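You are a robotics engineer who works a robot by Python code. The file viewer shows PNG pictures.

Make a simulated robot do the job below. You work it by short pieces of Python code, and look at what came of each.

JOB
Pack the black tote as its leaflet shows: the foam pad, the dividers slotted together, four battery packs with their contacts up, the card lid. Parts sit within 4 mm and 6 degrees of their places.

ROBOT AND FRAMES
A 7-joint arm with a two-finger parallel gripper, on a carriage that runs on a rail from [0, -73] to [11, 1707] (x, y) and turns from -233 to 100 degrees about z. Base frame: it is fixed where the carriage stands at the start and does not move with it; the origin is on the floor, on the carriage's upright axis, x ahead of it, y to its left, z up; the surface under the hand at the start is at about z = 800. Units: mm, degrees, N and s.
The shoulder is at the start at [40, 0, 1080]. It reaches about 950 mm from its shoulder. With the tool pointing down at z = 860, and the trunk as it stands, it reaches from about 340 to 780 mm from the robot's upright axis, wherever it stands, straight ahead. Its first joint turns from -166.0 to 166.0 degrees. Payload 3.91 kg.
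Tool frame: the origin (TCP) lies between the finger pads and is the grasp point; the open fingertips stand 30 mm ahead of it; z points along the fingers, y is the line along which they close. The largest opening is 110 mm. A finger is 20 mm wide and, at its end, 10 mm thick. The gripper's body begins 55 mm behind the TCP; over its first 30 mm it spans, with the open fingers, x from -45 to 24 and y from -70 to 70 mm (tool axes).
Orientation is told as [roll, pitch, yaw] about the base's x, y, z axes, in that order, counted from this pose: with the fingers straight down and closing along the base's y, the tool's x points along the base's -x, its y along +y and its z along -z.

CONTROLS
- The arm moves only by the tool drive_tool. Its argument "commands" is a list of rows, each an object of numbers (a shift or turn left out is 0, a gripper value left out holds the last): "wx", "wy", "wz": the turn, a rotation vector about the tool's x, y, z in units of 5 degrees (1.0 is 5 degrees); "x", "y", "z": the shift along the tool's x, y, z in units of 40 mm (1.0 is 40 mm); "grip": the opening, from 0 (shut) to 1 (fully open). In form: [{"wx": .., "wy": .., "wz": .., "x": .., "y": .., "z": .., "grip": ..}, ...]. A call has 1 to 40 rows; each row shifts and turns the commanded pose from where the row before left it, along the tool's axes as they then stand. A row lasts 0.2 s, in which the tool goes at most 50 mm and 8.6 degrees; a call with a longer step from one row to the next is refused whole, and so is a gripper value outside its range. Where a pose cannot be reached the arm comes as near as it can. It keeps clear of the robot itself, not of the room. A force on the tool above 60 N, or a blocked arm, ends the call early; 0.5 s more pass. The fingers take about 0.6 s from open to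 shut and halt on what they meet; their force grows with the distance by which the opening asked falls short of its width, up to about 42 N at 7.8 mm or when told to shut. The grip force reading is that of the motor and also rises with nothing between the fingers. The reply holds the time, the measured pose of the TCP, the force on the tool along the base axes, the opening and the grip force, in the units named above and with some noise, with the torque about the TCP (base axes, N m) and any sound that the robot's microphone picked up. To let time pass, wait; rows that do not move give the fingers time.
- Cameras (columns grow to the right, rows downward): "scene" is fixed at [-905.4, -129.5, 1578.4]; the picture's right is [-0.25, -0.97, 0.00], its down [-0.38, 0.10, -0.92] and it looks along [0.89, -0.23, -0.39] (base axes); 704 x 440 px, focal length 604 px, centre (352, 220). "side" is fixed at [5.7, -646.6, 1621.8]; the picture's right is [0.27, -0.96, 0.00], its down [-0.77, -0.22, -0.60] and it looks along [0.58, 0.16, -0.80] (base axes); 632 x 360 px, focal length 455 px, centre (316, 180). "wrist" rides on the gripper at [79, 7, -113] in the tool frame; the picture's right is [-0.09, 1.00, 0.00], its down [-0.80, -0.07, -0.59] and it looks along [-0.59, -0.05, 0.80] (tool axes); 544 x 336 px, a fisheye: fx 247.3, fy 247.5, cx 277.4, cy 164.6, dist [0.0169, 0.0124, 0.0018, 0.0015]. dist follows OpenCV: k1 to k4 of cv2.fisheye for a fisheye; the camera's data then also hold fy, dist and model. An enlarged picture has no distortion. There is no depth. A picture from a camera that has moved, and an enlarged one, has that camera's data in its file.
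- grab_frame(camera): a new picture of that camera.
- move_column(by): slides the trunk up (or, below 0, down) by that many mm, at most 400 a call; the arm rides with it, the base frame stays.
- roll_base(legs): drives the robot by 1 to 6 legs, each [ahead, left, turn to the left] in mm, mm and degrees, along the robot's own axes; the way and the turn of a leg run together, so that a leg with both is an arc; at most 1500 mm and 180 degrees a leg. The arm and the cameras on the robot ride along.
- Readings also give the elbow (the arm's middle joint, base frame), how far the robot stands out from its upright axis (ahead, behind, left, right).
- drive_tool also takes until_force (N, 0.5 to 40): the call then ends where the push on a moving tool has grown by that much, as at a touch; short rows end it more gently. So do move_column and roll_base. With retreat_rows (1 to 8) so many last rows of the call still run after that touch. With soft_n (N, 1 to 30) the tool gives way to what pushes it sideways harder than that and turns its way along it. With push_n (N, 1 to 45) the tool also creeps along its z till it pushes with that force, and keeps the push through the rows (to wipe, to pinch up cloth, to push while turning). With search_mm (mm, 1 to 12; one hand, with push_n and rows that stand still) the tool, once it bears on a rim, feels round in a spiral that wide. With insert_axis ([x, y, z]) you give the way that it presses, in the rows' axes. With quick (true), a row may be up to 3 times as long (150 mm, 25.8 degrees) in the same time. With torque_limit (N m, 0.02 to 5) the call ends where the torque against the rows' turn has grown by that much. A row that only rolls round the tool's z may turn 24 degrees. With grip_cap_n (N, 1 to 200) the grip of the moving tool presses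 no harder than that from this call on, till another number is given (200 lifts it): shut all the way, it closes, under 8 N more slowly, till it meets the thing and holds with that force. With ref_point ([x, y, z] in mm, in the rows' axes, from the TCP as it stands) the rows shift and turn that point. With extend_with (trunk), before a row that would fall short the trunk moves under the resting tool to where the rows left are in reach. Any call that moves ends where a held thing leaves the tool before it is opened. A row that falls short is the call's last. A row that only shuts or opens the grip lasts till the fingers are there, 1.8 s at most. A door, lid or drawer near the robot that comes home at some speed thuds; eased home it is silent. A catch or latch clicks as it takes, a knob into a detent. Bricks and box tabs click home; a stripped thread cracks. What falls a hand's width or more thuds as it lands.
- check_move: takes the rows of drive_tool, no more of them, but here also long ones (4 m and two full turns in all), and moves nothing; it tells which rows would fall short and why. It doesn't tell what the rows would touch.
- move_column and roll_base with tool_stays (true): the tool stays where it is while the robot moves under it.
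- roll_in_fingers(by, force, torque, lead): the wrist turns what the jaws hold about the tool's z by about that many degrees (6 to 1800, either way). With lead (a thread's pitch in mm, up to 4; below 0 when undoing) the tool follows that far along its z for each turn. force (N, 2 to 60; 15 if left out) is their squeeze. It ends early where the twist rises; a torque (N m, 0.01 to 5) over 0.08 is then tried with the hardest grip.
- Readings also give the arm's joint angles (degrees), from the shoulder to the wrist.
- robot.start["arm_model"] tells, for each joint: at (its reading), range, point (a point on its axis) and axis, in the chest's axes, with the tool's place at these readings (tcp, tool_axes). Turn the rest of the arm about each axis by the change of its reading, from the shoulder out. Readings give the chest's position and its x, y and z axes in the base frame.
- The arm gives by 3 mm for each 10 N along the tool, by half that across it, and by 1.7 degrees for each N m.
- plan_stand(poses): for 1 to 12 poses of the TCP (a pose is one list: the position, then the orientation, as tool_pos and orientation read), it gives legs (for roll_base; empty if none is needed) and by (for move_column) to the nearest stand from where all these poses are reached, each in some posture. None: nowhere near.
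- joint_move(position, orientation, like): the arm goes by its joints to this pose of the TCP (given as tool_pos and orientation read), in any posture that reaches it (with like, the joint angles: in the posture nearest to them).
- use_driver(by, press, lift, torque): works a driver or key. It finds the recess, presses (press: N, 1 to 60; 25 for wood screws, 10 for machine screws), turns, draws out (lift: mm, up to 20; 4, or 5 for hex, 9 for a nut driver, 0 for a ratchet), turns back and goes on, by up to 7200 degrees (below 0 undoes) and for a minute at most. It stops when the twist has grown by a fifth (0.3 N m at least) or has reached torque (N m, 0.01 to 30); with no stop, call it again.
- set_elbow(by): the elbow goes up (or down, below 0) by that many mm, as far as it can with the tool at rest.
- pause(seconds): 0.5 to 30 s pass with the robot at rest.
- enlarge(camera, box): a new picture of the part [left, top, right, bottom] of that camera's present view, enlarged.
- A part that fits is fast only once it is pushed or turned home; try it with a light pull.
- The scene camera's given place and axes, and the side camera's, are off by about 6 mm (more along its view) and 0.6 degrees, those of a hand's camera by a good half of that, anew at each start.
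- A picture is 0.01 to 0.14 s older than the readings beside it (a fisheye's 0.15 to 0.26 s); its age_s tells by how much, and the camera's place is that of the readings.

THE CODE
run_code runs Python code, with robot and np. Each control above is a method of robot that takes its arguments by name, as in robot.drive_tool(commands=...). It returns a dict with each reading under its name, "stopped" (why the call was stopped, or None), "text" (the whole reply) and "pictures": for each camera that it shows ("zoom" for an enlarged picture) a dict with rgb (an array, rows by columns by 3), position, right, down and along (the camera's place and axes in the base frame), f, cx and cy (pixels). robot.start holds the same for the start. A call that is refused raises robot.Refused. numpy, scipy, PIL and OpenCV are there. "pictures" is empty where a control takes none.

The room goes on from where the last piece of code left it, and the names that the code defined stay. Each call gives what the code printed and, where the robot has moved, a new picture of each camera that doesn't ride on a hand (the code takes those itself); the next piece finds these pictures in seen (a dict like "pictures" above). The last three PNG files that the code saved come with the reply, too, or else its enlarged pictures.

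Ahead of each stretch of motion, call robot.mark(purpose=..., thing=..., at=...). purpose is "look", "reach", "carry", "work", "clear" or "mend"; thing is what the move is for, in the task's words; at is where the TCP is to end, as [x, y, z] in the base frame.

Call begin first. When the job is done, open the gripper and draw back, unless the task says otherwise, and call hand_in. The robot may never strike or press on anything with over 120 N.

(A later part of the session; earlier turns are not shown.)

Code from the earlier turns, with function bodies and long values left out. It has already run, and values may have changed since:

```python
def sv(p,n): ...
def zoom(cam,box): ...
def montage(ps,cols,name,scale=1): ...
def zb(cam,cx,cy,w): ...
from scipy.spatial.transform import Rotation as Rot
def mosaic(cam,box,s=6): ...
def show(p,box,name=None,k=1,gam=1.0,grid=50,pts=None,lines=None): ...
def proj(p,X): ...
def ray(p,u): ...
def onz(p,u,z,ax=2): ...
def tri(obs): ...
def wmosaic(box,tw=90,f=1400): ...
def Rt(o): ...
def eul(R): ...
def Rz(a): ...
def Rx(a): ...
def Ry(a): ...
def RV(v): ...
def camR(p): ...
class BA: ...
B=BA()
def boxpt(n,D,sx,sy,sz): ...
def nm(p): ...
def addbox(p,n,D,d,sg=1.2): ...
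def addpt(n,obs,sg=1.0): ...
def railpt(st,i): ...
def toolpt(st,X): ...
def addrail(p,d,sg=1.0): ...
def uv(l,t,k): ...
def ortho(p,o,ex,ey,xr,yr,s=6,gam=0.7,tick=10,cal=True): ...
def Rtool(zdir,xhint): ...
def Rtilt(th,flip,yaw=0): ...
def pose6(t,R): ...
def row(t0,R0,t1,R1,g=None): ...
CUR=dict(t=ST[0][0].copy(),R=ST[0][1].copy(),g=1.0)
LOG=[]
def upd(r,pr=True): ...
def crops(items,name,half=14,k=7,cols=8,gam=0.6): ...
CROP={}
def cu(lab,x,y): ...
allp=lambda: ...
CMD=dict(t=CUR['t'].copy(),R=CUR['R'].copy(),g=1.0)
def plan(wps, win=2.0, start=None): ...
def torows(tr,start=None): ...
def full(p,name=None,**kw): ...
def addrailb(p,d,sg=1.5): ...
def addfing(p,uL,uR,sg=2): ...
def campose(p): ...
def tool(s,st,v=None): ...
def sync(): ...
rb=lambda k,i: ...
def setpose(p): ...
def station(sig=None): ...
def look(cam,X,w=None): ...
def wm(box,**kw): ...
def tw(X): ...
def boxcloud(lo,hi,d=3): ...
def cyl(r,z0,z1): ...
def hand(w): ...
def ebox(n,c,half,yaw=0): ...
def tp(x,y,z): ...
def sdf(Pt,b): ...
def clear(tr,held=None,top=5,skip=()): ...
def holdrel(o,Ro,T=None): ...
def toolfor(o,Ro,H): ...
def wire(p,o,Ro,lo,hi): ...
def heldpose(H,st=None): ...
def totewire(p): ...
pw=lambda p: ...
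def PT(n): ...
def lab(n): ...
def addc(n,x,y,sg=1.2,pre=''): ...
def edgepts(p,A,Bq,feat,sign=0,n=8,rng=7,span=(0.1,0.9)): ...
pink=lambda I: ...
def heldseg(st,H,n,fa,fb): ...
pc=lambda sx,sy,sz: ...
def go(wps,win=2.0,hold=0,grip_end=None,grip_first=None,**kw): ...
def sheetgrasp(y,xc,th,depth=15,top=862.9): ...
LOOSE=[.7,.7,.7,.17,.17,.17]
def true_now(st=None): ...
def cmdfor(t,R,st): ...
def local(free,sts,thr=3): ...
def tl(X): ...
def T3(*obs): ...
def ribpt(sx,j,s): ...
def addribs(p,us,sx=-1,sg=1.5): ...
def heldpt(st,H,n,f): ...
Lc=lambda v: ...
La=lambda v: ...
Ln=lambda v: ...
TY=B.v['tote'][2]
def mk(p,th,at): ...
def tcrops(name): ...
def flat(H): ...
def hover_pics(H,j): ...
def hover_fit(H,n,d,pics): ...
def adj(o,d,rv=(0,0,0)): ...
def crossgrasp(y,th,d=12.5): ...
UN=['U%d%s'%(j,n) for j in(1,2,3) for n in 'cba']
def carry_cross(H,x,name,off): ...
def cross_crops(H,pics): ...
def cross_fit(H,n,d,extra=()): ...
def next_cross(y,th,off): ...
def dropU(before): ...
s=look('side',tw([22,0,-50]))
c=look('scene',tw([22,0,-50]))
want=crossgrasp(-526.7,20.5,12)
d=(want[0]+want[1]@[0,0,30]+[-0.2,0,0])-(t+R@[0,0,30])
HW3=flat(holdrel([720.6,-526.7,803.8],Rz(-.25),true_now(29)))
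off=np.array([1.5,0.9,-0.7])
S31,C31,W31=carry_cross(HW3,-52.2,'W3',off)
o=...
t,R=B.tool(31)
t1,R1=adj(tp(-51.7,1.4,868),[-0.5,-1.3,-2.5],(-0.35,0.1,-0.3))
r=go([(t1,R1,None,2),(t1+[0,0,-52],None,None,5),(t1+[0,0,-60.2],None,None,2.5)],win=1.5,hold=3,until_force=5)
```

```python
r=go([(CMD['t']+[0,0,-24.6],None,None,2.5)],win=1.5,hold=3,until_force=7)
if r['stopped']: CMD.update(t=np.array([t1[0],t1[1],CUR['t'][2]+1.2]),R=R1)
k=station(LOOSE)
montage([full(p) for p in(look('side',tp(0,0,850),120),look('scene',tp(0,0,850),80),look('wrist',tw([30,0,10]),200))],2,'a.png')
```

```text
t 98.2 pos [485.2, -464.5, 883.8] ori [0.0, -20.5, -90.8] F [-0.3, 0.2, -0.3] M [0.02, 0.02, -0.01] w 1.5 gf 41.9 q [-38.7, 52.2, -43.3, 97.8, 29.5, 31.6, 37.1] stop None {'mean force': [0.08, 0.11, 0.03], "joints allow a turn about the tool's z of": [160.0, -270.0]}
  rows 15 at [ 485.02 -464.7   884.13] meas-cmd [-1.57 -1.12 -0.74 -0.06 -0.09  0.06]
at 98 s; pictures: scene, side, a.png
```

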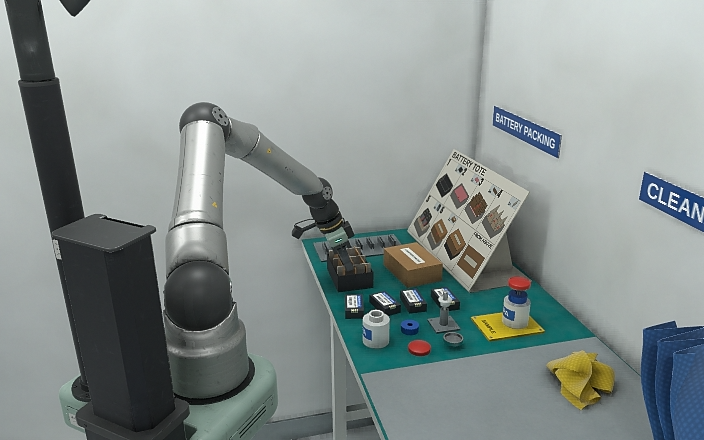

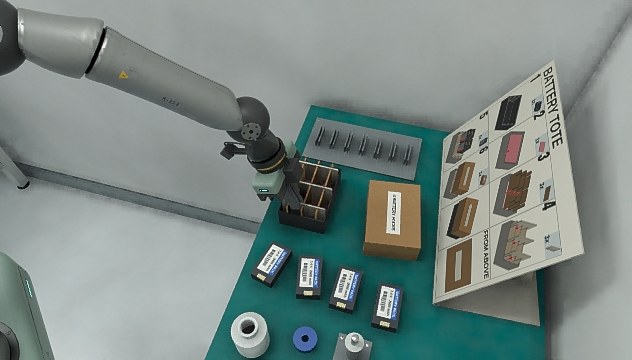

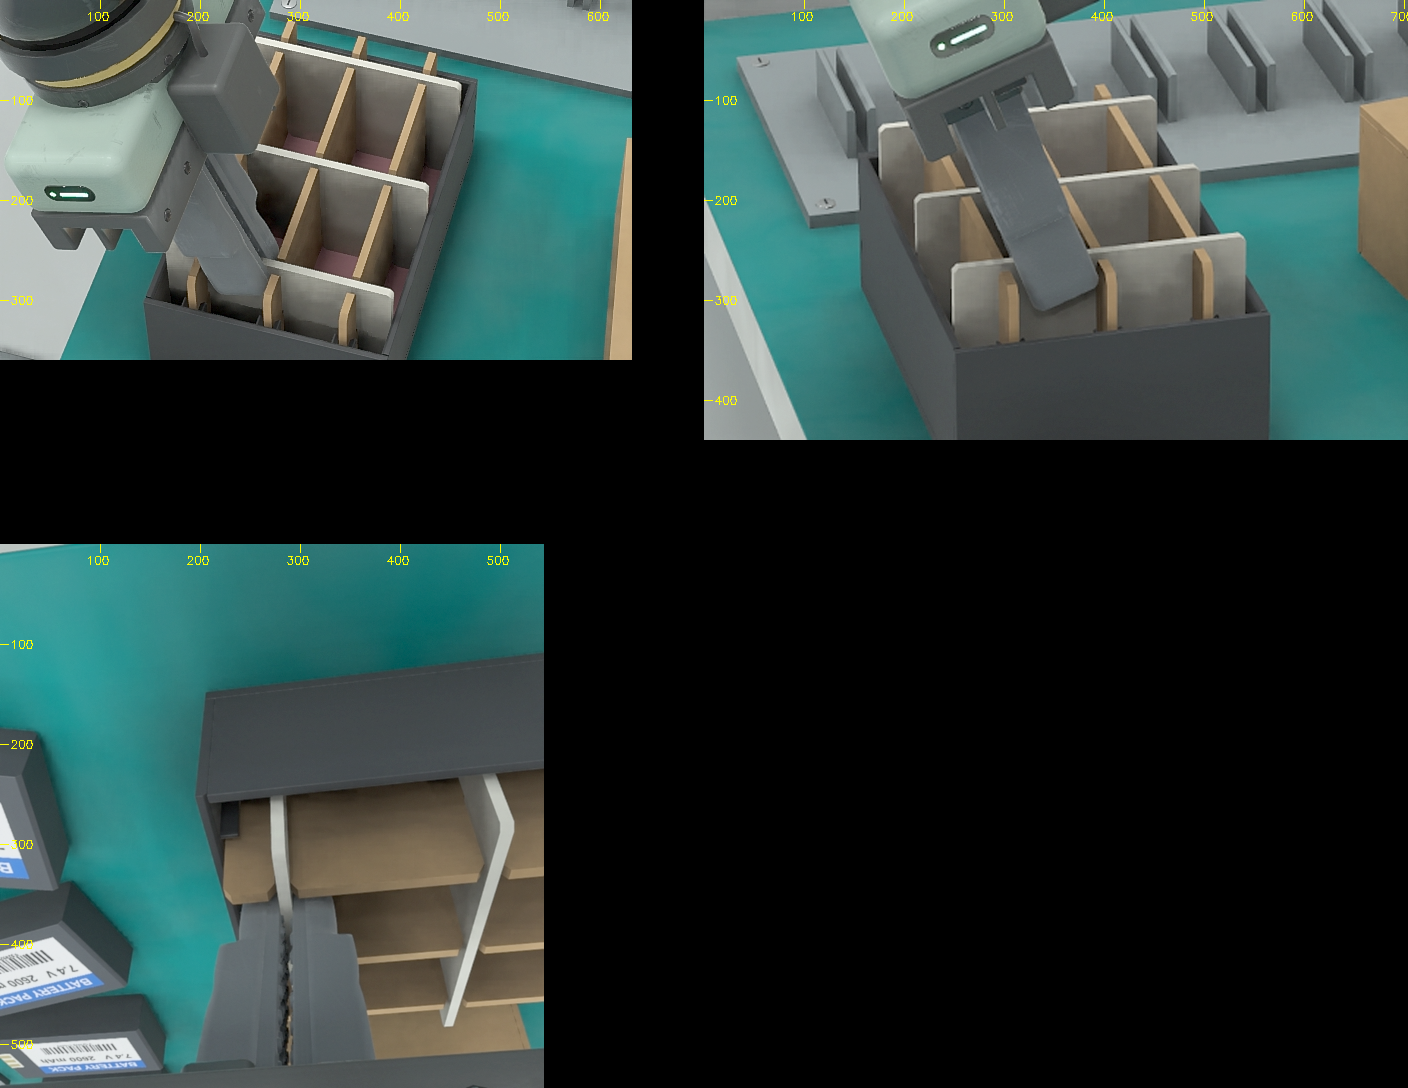

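```python
ebox('TW3',tp(-52.3,0,834.7),[1.5,45,29],TY)
local(['p1','p2','p3','p4','packD','lid','lidD','st31','hw3'],[0,1,2,5,10,14,31],thr=4)
ZT=B.v['zt'][0]
for i in range(1,5): v=B.v['p%d'%i];ebox('p%d'%i,[v[0],v[1],ZT+11.1],[40,22.5,11.1],v[2])
ebox('table',[0,-700,ZT-20],[832,298,20])
def packpose(i):
    v=B.v['p%d'%i];Ro=Rz(v[2]);return np.array([v[0],v[1],ZT+11.1])+Ro@[40,0,0],Ro
def packgrasp(i,th,depth,gap=3):
    o,Ro=packpose(i);R=Ro@Rtilt(th,0);s,c=np.sin(np.radians(th)),np.cos(np.radians(th))
    return o+Ro@[-80+depth-10*c,0,-11.1+gap+10*s]-R[:,2]*30,R
RUP=np.array([[0,-1,0],[0,0,1],[-1,0,0.]])
for i in range(1,5):
    for th,d in((15,18),(9,11)):
        t,R=packgrasp(i,th,d);print(i,th,t,clear([(t,R,58/110)],skip=('table','p%d'%i),top=4))
t,R=packgrasp(1,15,18);H=holdrel(*packpose(1),(t,R))
for x in(26,-26):
    tE,RE=toolfor(tp(x,-15,805.7),Rz(TY)@RUP,H);print(tE,eul(RE),clear([(tE,RE,56/110)]))
    print(robot.check_move(commands=torows([(CMD['t']+[0,0,50],CMD['R'],.5),(t+[0,0,60],R,.5),(t,R,.5),(t+[0,0,90],R,.5),(tE+[0,0,90],RE,.5),(tE,RE,.5)]))['text'])
```

```text
cost 121.51386209676333 n 705
  big f3 [ 1.76 -4.86]
  big ('wrist14_28', 'tote', 'nr') [-0.42  4.88]
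p1 [ 371.25 -455.36  -12.77] +- [0.11 0.09 0.11]
p2 [ 364.57 -533.35   12.47] +- [0.12 0.09 0.11]
p3 [ 359.72 -606.42   -1.56] +- [0.13 0.11 0.14]
p4 [ 346.63 -687.77    1.12] +- [0.13 0.12 0.15]
packD [80.23 44.99 22.12] +- [0.12 0.1  0.13]
lid [ 526.44 -662.83    8.14] +- [0.15 0.11 0.07]
lidD [149.44 105.77  52.79] +- [0.23 0.21 0.16]
st31 [ 2.03  1.66 -0.35  0.49 -0.13  0.21] +- [0.15 0.15 0.18 0.07 0.06 0.04]
hw3 [ 0.17 -0.23 -0.73  0.15 -0.02  0.01] +- [0.15 0.15 0.22 0.27 0.18 0.19]
1 15 [ 332.8  -446.65  833.18] [(('fm', 'p2'), 24.1), (('rail', 'bottle'), 37.5), (('cam', 'neck'), 41.1), (('body', 'neck'), 43.8)]
1 9 [ 328.76 -445.73  832.81] [(('fm', 'p2'), 25.6), (('rail', 'bottle'), 40.2), (('rail', 'neck'), 47.7), (('fm', 'bottle'), 47.8)]
2 15 [ 326.07 -541.86  833.18] [(('fm', 'p3'), 1.3), (('fp', 'p1'), 26.8), (('rail', 'bottle'), 32.3), (('body', 'neck'), 39.7)]
2 9 [ 322.02 -542.76  832.81] [(('fm', 'p3'), 0.0), (('fp', 'p1'), 28.3), (('rail', 'bottle'), 35.1), (('rail', 'neck'), 41.5)]
3 15 [ 320.31 -605.34  833.18] [(('fp', 'p2'), 2.3), (('fm', 'p4'), 16.0), (('rail', 'pump2'), 18.8), (('body', 'pump'), 18.8)]
3 9 [ 316.16 -605.23  832.81] [(('fp', 'p2'), 2.3), (('fm', 'p4'), 16.1), (('rail', 'pump2'), 20.8), (('body', 'pump'), 22.6)]
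4 15 [ 307.22 -688.54  833.18] [(('body', 'pump'), 6.6), (('rail', 'pump2'), 7.3), (('rail', 'pump'), 10.5), (('fp', 'pump2'), 16.6)]
4 9 [ 303.07 -688.63  832.81] [(('rail', 'pump2'), 10.5), (('body', 'pump'), 11.3), (('rail', 'pump'), 13.6), (('fp', 'p3'), 17.3)]
[ 566.32 -477.13  885.12] [ 0.   75.   89.75] [(('fp', 'TW1'), 4.0), (('fm', 'TW2'), 4.0), (('fp', 'TL2'), 8.2), (('fm', 'TL2'), 8.2), (('fp', 'TL3'), 11.3)]
every row is in reach
[ 514.32 -476.91  885.12] [ 0.   75.   89.75] [(('fp', 'TW3'), 4.0), (('fm', 'TW1'), 4.2), (('fp', 'TL2'), 8.2), (('fm', 'TL2'), 8.2), (('fp', 'TL3'), 11.3)]
every row is in reach
at 98 s; pictures: scene, side
```

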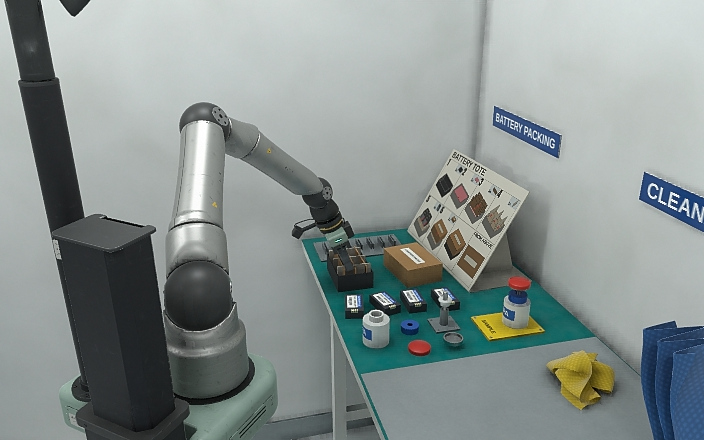

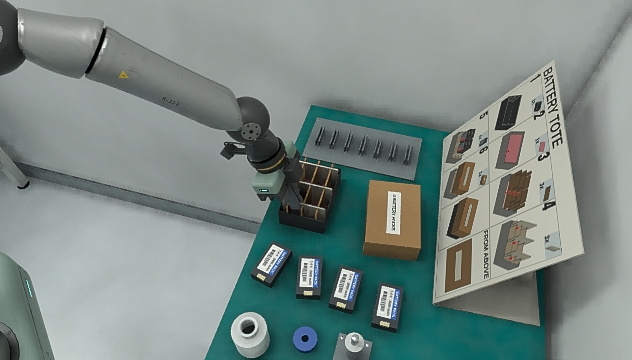

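```python
t0=CMD['t'].copy();off=np.array([1.2,0.6,-0.7])
tG,RG=packgrasp(1,15,18);tG=tG-off
mk('clear','cross divider',t0+[0,0,30]);r=go([],grip_first=13)
mk('reach','battery pack',tG)
wps=[(t0+[0,0,36],None,16,16),(tG+[0,0,95],RG,62,36,8),(tG+[0,0,26],RG,62,26)]
print(clear(plan(wps)))
r=go(wps,hold=1)
def pack_look(i,off):
    k=station([2,2,2,.3,.3,.3]);print(k);B.v['st%d'%k][:3]=off;n='p%d'%i
    w=wm([170,60,380,198]);full(w,'b.png',k=.6);s=look('side',tw([22,0,-50]));c=look('scene',tw([22,0,-50]))
    crops([('w'+n+'.'+m,w,PT((n,m))) for m in('nl','nr','nlb','nrb','fl','fr')]+[('Sr%d'%j,s,railpt(k,j)(B.v)) for j in (0,1,3)]+[('Cr%d'%j,c,railpt(k,j)(B.v)) for j in (0,2,3)],'a.png',half=24,k=5,cols=6)
pack_look(1,off)
S34=look('side',tp(0,0,845),125);C34=look('scene',tp(0,0,830),90);montage([full(p,k=2) for p in(S34,C34)],1,'c.png')
```

```text
t 99.0 pos [485.2, -464.5, 883.8] ori [0.0, -20.5, -90.8] F [-0.4, -0.2, 0.2] M [0.03, -0.02, 0.02] w 12.5 gf 0.1 q [-38.7, 52.2, -43.3, 97.8, 29.5, 31.6, 37.1] stop None {'mean force': [0.09, 0.13, 0.32], "joints allow a turn about the tool's z of": [160.0, -270.0]}
  rows 1 at [ 485.03 -464.65  884.13] meas-cmd [-1.56 -1.07 -0.74 -0.06 -0.1   0.06]
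[(('fp', 'TL2'), 0.6), (('fm', 'TL2'), 0.7), (('fp', 'TW3'), 3.4), (('fm', 'TL1'), 5.1), (('fp', 'TL1'), 5.4)]
t 103.0 pos [329.5, -448.6, 859.7] ori [0.0, -15.0, -12.9] F [1.4, 0.4, -0.1] M [-0.02, -0.02, 0.0] w 60.1 gf 0.0 q [20.9, 34.5, 9.9, 122.9, 20.2, 12.4, -60.9] stop None {"joints allow a turn about the tool's z of": [280.0, -190.0]}
  rows 18 at [ 329.9  -449.11  858.9 ] meas-cmd [-1.7  -1.86 -0.98  0.01  0.05 -0.21]
34
at 103 s; pictures: scene, side, b.png, a.png, c.png
```

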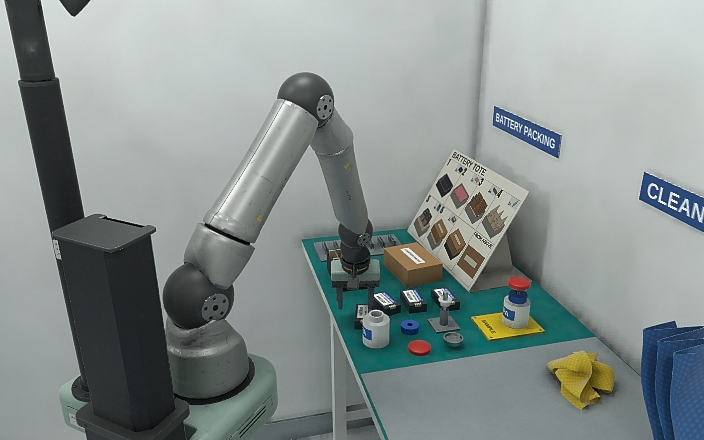

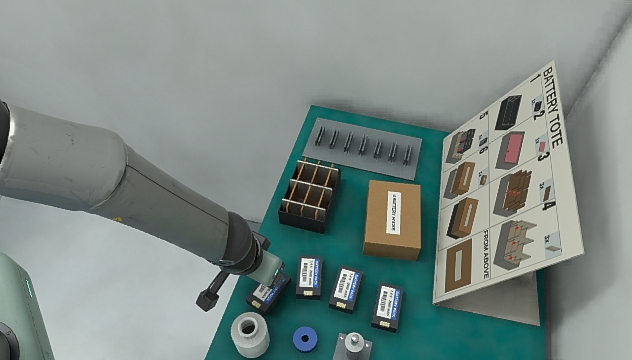

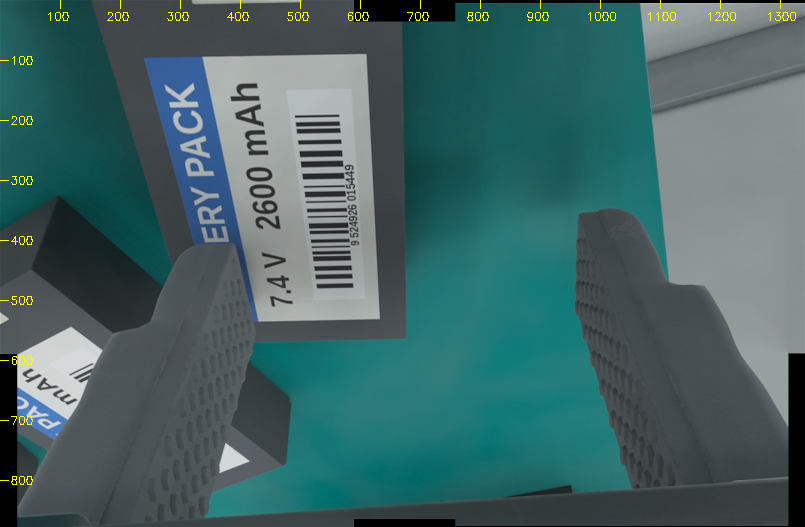

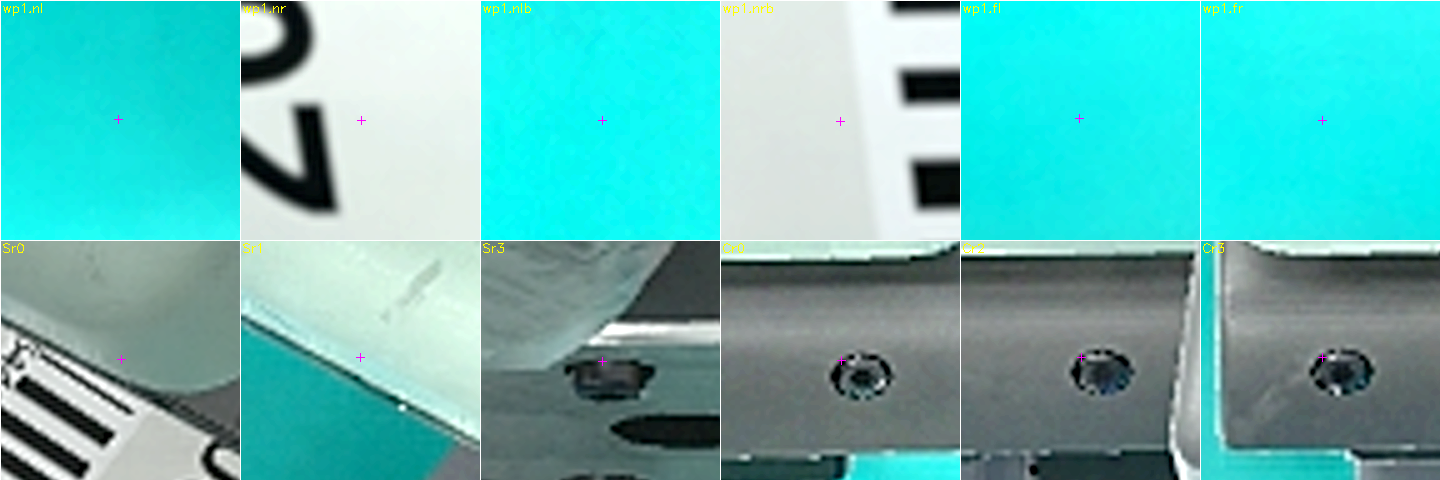

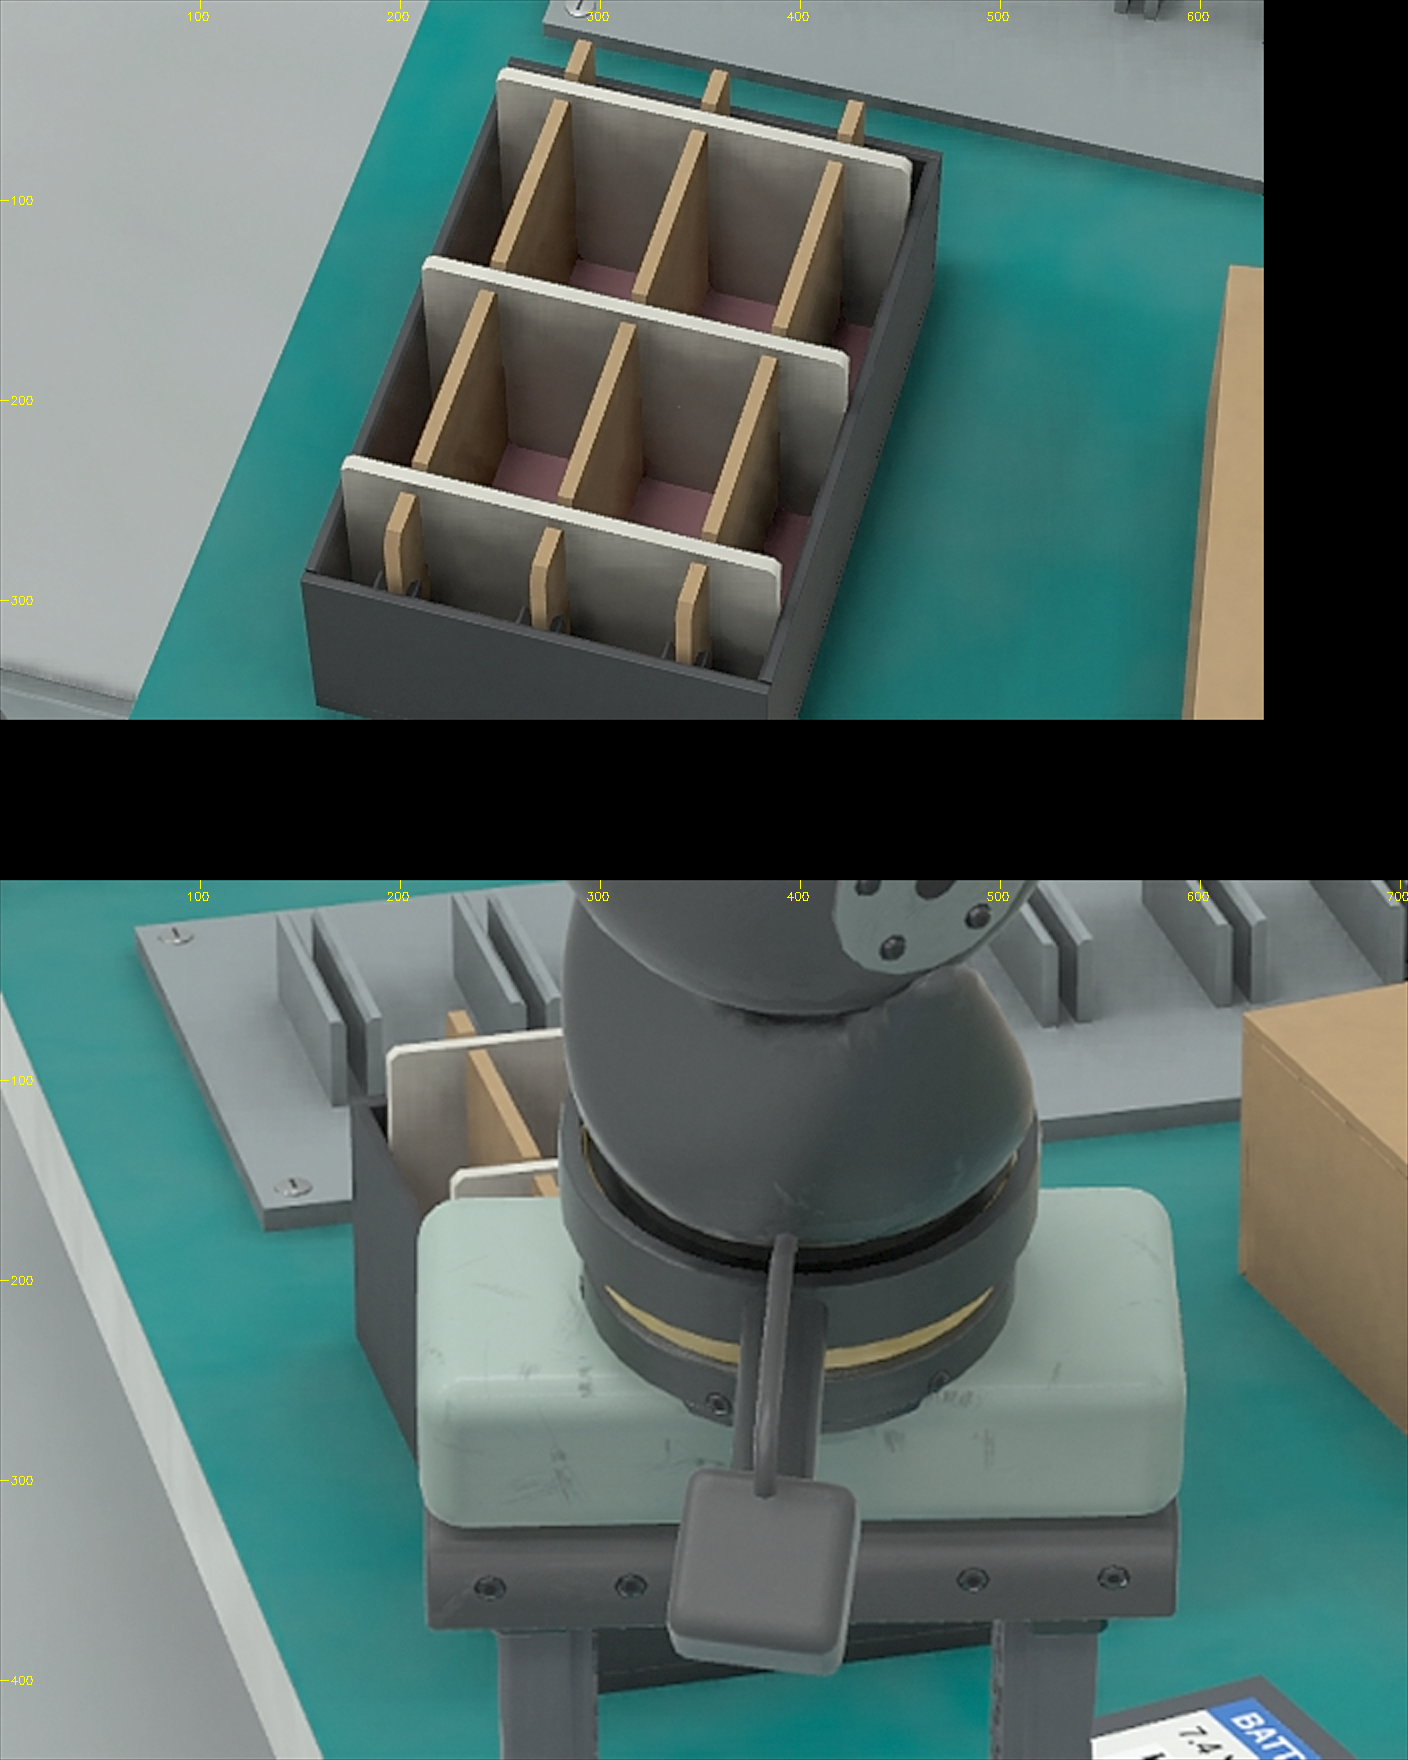

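```python
addrail(CROP['Cr0'][0],{0:cu('Cr0',861,377),2:cu('Cr2',1103,373),3:cu('Cr3',1342,373)})
print(LOG[-1]['text'])
s=look('side',[310,-480,820],125);c=look('scene',[310,-480,820]);w=wm([110,0,380,198],f=1100)
montage([full(p,k=2) for p in(s,c)],1,'a.png');full(w,'b.png',pts=proj(B.cam(w),allp()))
```

```text
time_s: 103.0
tool_pos: [329.5, -448.6, 859.7]
orientation: [0.0, -15.0, -12.9]
wrist_force: [1.4, 0.4, -0.1]
moment: [-0.02, -0.02, 0.0]
gripper_width: 60.1
grasp_force: 0.0
joint angles: [20.9, 34.5, 9.9, 122.9, 20.2, 12.4, -60.9]
elbow: [149.6, -316.3, 1370.8]
joints allow a turn about the tool's z of: [280.0, -190.0]
trunk travel left (down, up): [-525.0, 65.0]
robot x, y, heading: [-1.6, -72.3, -41.3]
stands out: [531.0, 1390.0, 1583.0, 236.0]
chest position: [-1.0, -72.1, 1081.0]
chest axes: [[0.7525, -0.6586, 0.0], [0.6586, 0.7525, 0.0], [0.0, 0.0, 1.0]]
at 103 s; pictures: a.png, b.png
```

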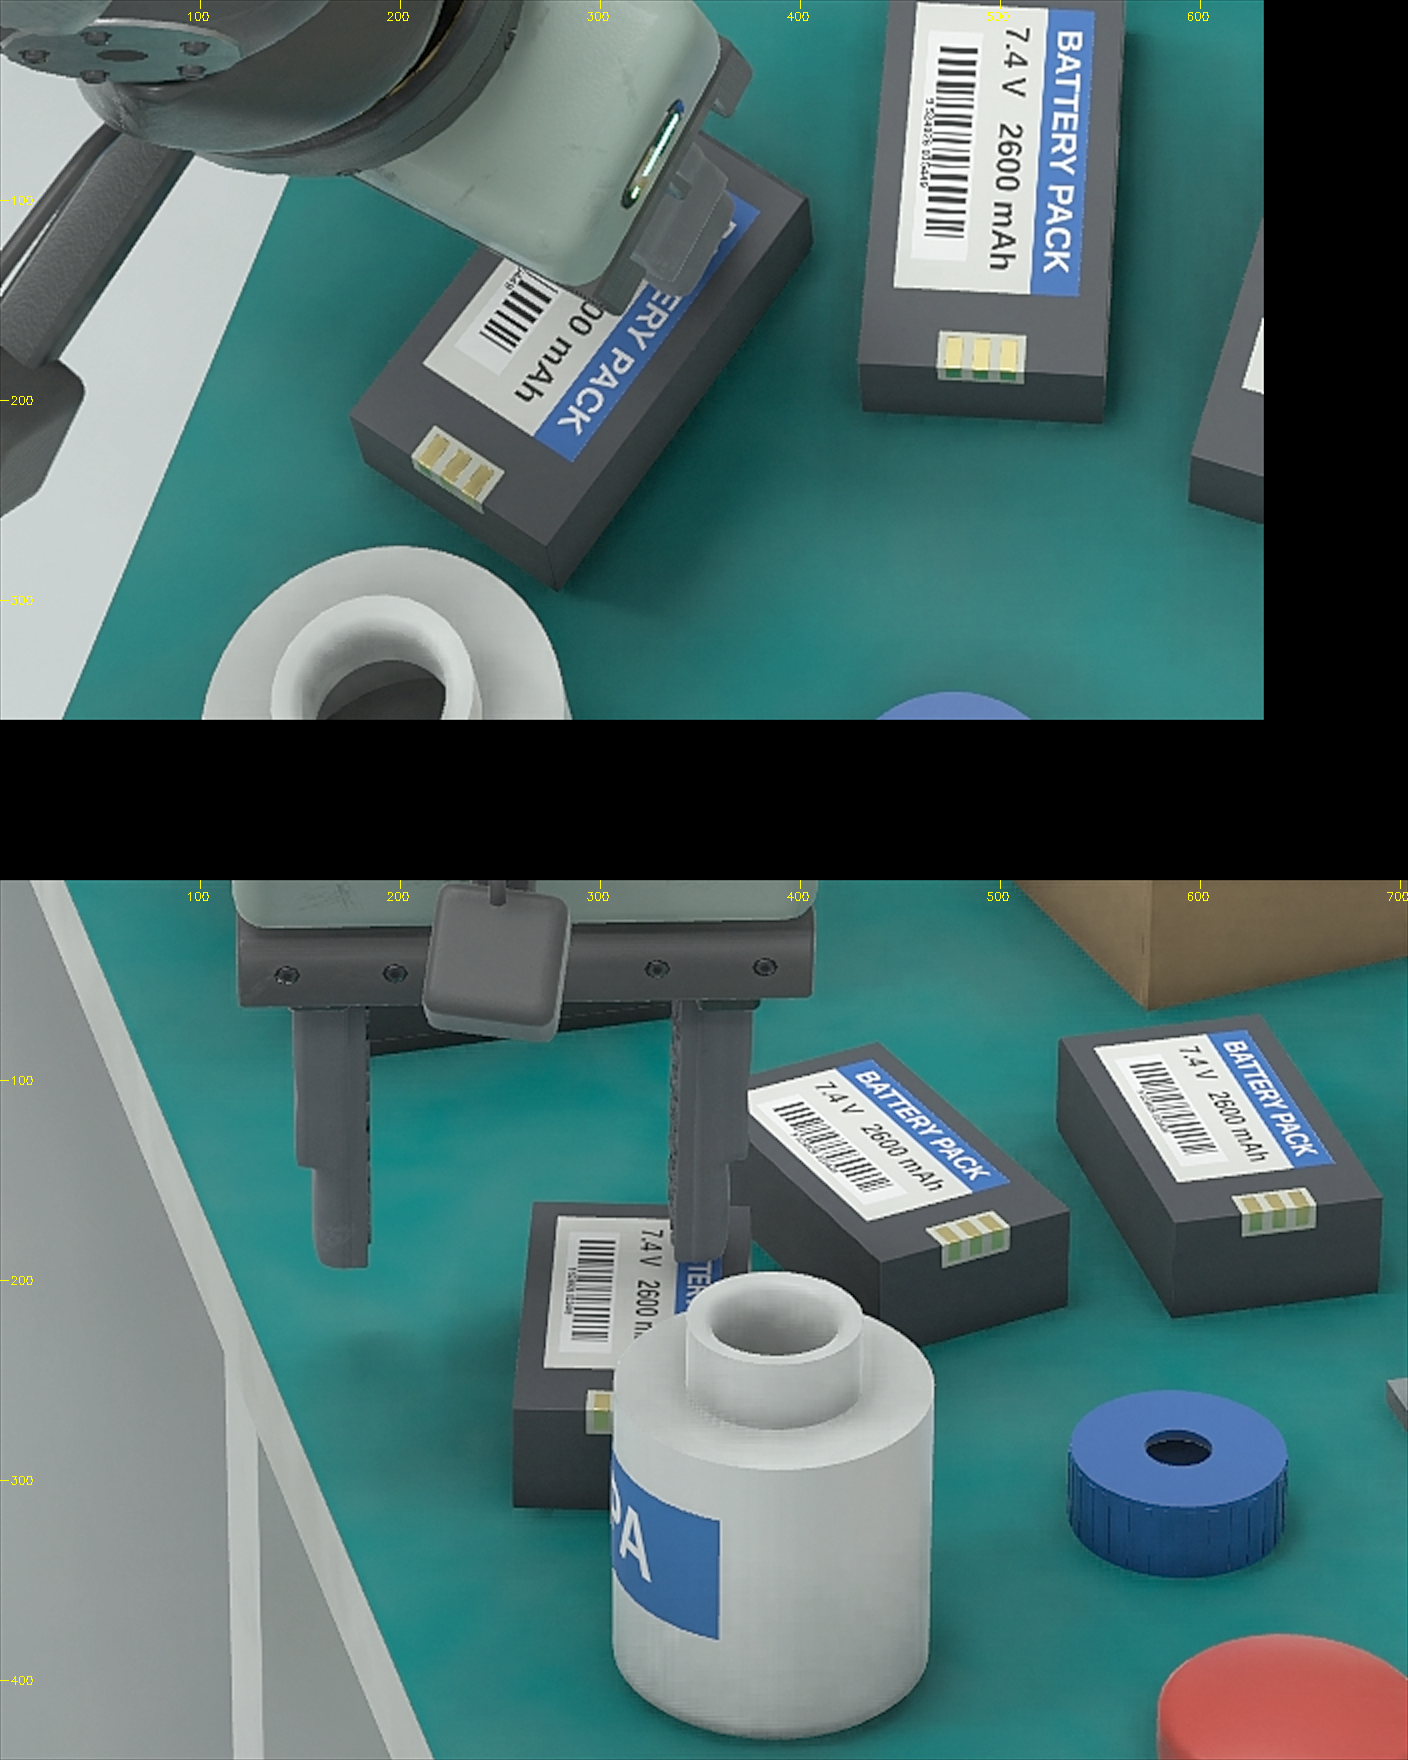

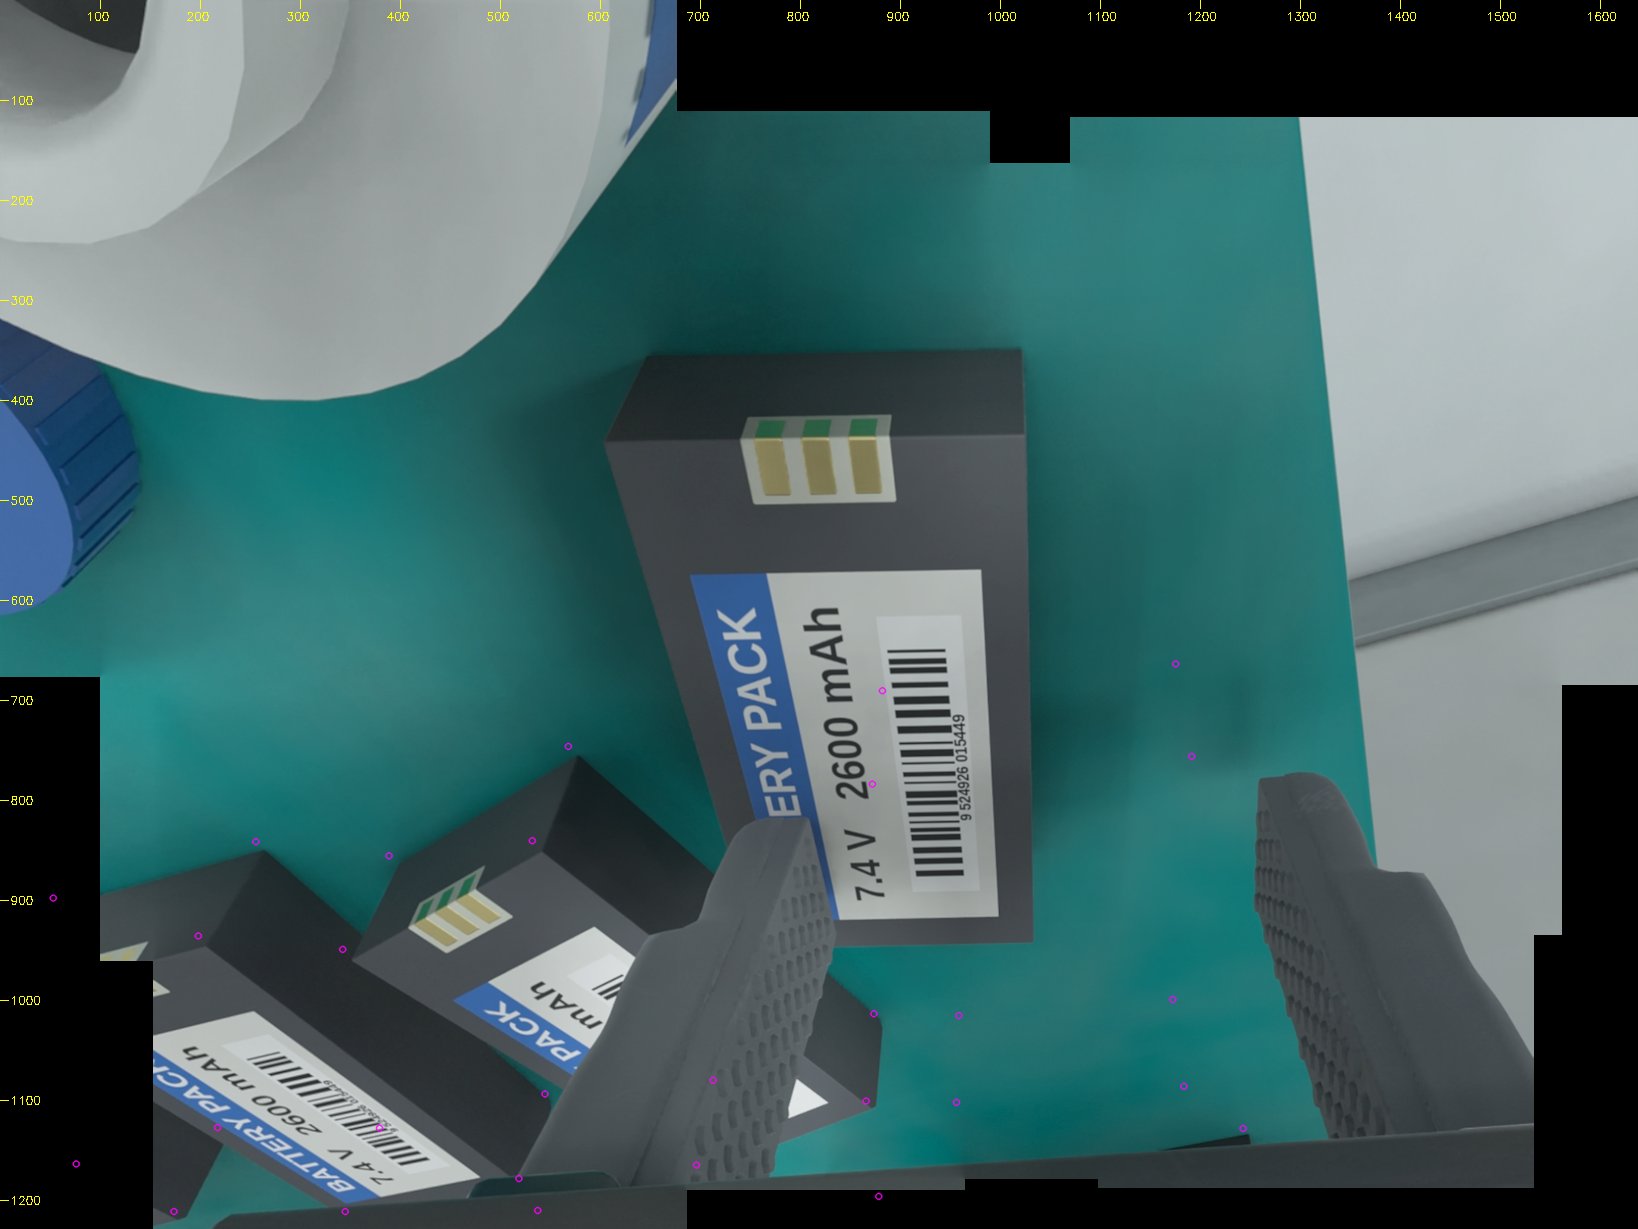

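```python
B.par('p5',[320,-465,-17])
addbox(w,'p5','packD',{'nl':(1025,434),'nr':(604,441),'nlb':(1022,348),'nrb':(647,356),'fl':(1034,942)},1.5)
addbox(s,'p5','packD',{'nl':(175,208),'nr':(275.5,272),'nrb':(280,295.5),'fr':(404,99)},1.2)
addbox(c,'p5','packD',{'nl':(256.5,265),'nlb':(256.5,314),'fl':(266.5,161)},1.2)
addbox(w,'p2','packD',{'nlb':(578,755),'nl':(541,852),'nr':(352,960),'fl':(876,1106)},1.5)
addbox(w,'p3','packD',{'nlb':(265,850),'nl':(205,946)},1.5)
local(['st34','p5'],[34])
v=B.v['p5'];ebox('p1',[v[0],v[1],ZT+11.1],[40,22.5,11.1],v[2])
print('bottle',tri([(B.cam(s),(188,347)),(B.cam(c),(387.5,219))]))
for th,d in((15,18),(10,18),(6,18),(3,18),(0,18)):
    t,R=packgrasp(5,th,d);print(th,t,clear([(t,R,58/110)],skip=('table','p1'),top=4))
    H=holdrel(*packpose(5),(t,R));tE,RE=toolfor(tp(26,-15,805.7),Rz(TY)@RUP,H);print('    ',clear([(tE,RE,56/110)],skip=('TW1','TW2','TL2','TL3')))
```

```text
cost 19.805570106445604 n 51
  big ('wrist34_60', 'p5', 'nrb') [-3.02 -0.34]
st34 [-0.62 -0.55 -1.54  0.13  0.03  0.21] +- [0.26 0.17 0.24 0.08 0.13 0.1 ]
p5 [ 318.15 -467.4   -17.32] +- [0.17 0.14 0.16]
bottle (array([ 224.34, -469.2 ,  872.02]), [0.17082857437584037, 0.17082857437602228])
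15 [ 280.52 -455.66  833.18] [(('fm', 'bottle'), -1.9), (('fm', 'neck'), 5.6), (('rail', 'neck'), 6.1), (('rail', 'bottle'), 20.1)]
     [(('fm', 'TL1'), 15.1), (('fp', 'TL1'), 15.1), (('fm', 'wf'), 19.7), (('rail', 'TW3'), 32.7), (('fp', 'TW3'), 33.9)]
10 [ 282.78 -456.36  832.9 ] [(('fm', 'bottle'), 2.1), (('rail', 'neck'), 9.0), (('fm', 'neck'), 11.9), (('rail', 'bottle'), 22.9)]
     [(('fm', 'TL1'), 11.5), (('fp', 'TL1'), 11.5), (('fm', 'wf'), 19.7), (('rail', 'wl'), 27.7), (('rail', 'wf'), 27.7)]
6 [ 284.66 -456.95  832.5 ] [(('fm', 'bottle'), 5.9), (('rail', 'neck'), 12.3), (('fm', 'neck'), 17.0), (('rail', 'bottle'), 24.7)]
     [(('fm', 'TL1'), 8.4), (('fp', 'TL1'), 8.4), (('fm', 'wf'), 19.7), (('rail', 'wl'), 22.3), (('rail', 'wf'), 22.4)]
3 [ 286.12 -457.41  832.1 ] [(('fm', 'bottle'), 8.8), (('rail', 'neck'), 15.6), (('fm', 'neck'), 20.8), (('rail', 'bottle'), 25.8)]
     [(('fm', 'TL1'), 5.8), (('fp', 'TL1'), 5.8), (('rail', 'wl'), 18.5), (('rail', 'wf'), 18.5), (('fm', 'wf'), 19.7)]
0 [ 287.61 -457.87  831.62] [(('fm', 'bottle'), 11.7), (('rail', 'neck'), 19.4), (('fm', 'neck'), 24.7), (('rail', 'bottle'), 26.6)]
     [(('fp', 'TL1'), 3.2), (('fm', 'TL1'), 3.2), (('rail', 'wl'), 14.9), (('rail', 'wf'), 15.0), (('fp', 'wl'), 15.9)]
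at 103 s; pictures: none, as the robot has not moved
```

```python
off=B.v['st34'][:3].copy()
tG,RG=cmdfor(*packgrasp(5,6,17),34);t0=CMD['t'].copy()
mk('reach','battery pack',tG)
wps=[(t0+[-8,-2,8],None,58,14),(tG+[0,0,34],RG,58,16),(tG,RG,58,12)]
print(clear(plan(wps)))
r=go(wps,hold=1)
pack_look(5,off)
```

```text
[(('fp', 'table'), 4.5), (('fm', 'table'), 4.6), (('fm', 'bottle'), 5.6), (('fm', 'p1'), 5.8), (('fp', 'p1'), 7.1)]
t 104.9 pos [282.8, -457.1, 833.8] ori [0.1, -6.2, -17.5] F [0.1, 0.1, 0.3] M [0.0, -0.02, -0.01] w 57.1 gf 0.0 q [13.6, 36.8, -1.9, 122.5, 18.3, 16.6, -56.2] stop None {"joints allow a turn about the tool's z of": [270.0, -190.0]}
  rows 9 at [ 283.04 -456.49  833.71] meas-cmd [-1.29 -0.39 -0.33  0.14 -0.27 -0.07]
35
at 105 s; pictures: scene, side, b.png, a.png
```

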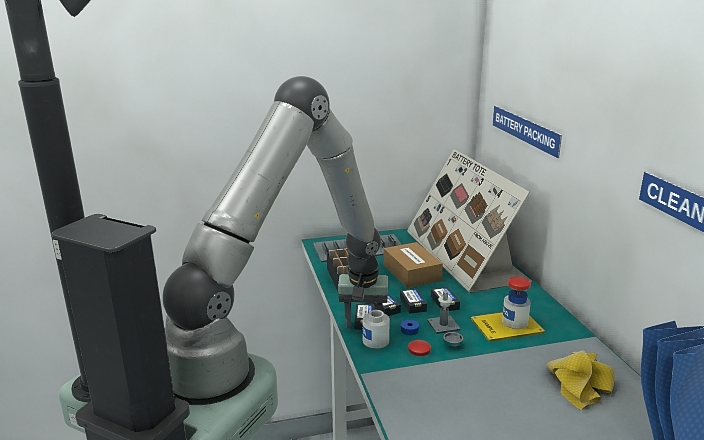

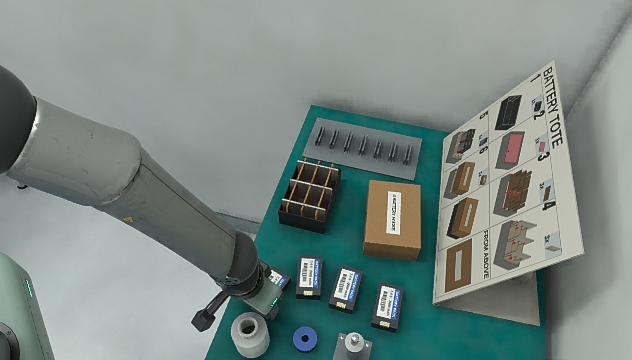

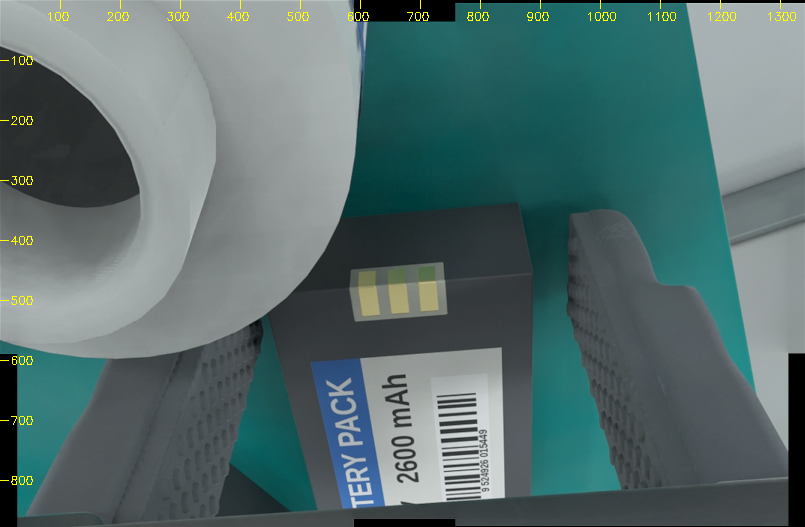

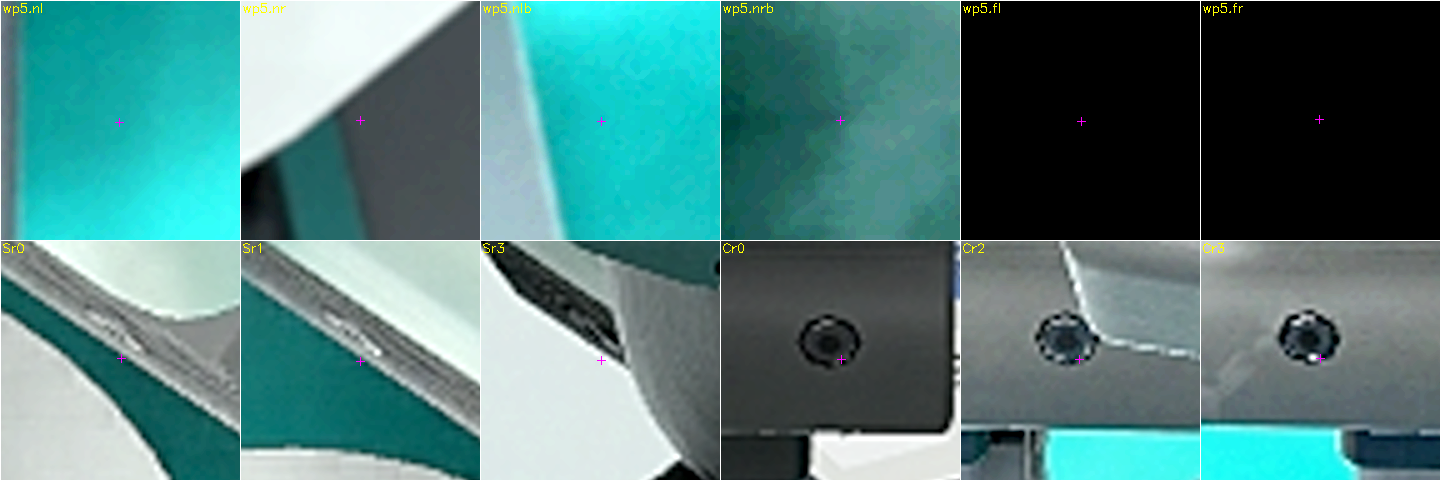

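```python
w=CROP['wp5.nl'][0]
addrail(CROP['Cr0'][0],{0:cu('Cr0',829,341),2:cu('Cr2',1066,339),3:cu('Cr3',1309,336)});addrail(CROP['Sr0'][0],{0:cu('Sr0',115,332),1:cu('Sr1',352,334)},1.5)
addbox(w,'p5','packD',{'nl':(532/.6,273/.6),'nlb':(518/.6,202/.6)},2)
local(['st35'],[35]);t,R=true_now(35);o,Ro=packpose(5)
for X in([10,0,30],[-10,0,30]): print(Ro.T@(t+R@X-o)+[80,0,11.1])
print(Rot.from_matrix(Ro.T@R@Rtilt(6,0).T).as_rotvec(degrees=True))
full(w,'a.png',k=.8,lines=wire(w,o,Ro,[-80.1,-22.5,-11.1],[0,22.5,11.1]))
```

```text
cost 7.7996702545553145 n 20
st35 [ 1.86  0.39  0.33  0.17 -1.2   0.01] +- [0.27 0.13 0.39 0.14 0.18 0.24]
[-0.17  1.87  4.74]
[19.67  1.78  7.24]
[ 0.4  -1.16 -0.21]
at 105 s; pictures: a.png
```

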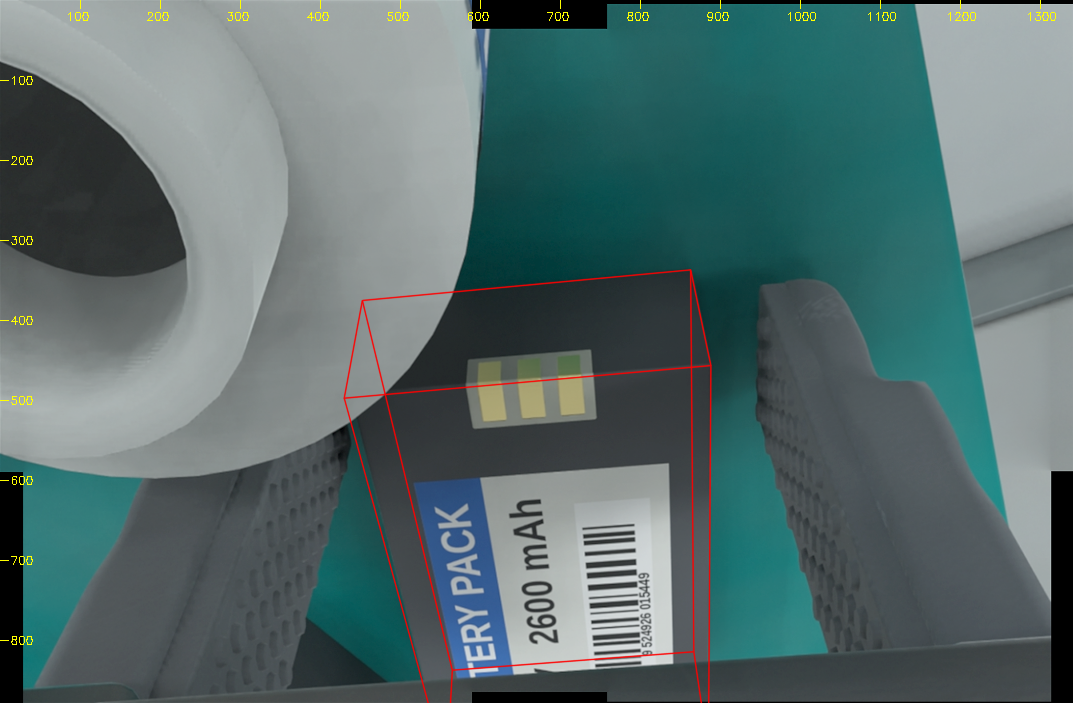

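```python
s=look('side',[310,-480,820],125);c=look('scene',[310,-480,820]);w2=look('wrist',PT(('p5','nl')),100);w3=look('wrist',PT(('p2','nl')),100)
crops([('s fr',s,PT(('p5','fr'))),('c nl',c,PT(('p5','nl'))),('c nlb',c,PT(('p5','nlb'))),('c fl',c,PT(('p5','fl'))),('w nl',w2,PT(('p5','nl'))),('w nlb',w2,PT(('p5','nlb')))],'a.png',half=24,k=5,cols=6)
print(w2['age_s'],s['age_s'],c['age_s'],w['age_s'])
```

```text
Traceback (most recent call last):
  File "code75", line 4, in <module>
    print(w2['age_s'],s['age_s'],c['age_s'],w['age_s'])
                                            ~^^^^^^^^^
KeyError: 'age_s'
at 105 s; pictures: a.png
```

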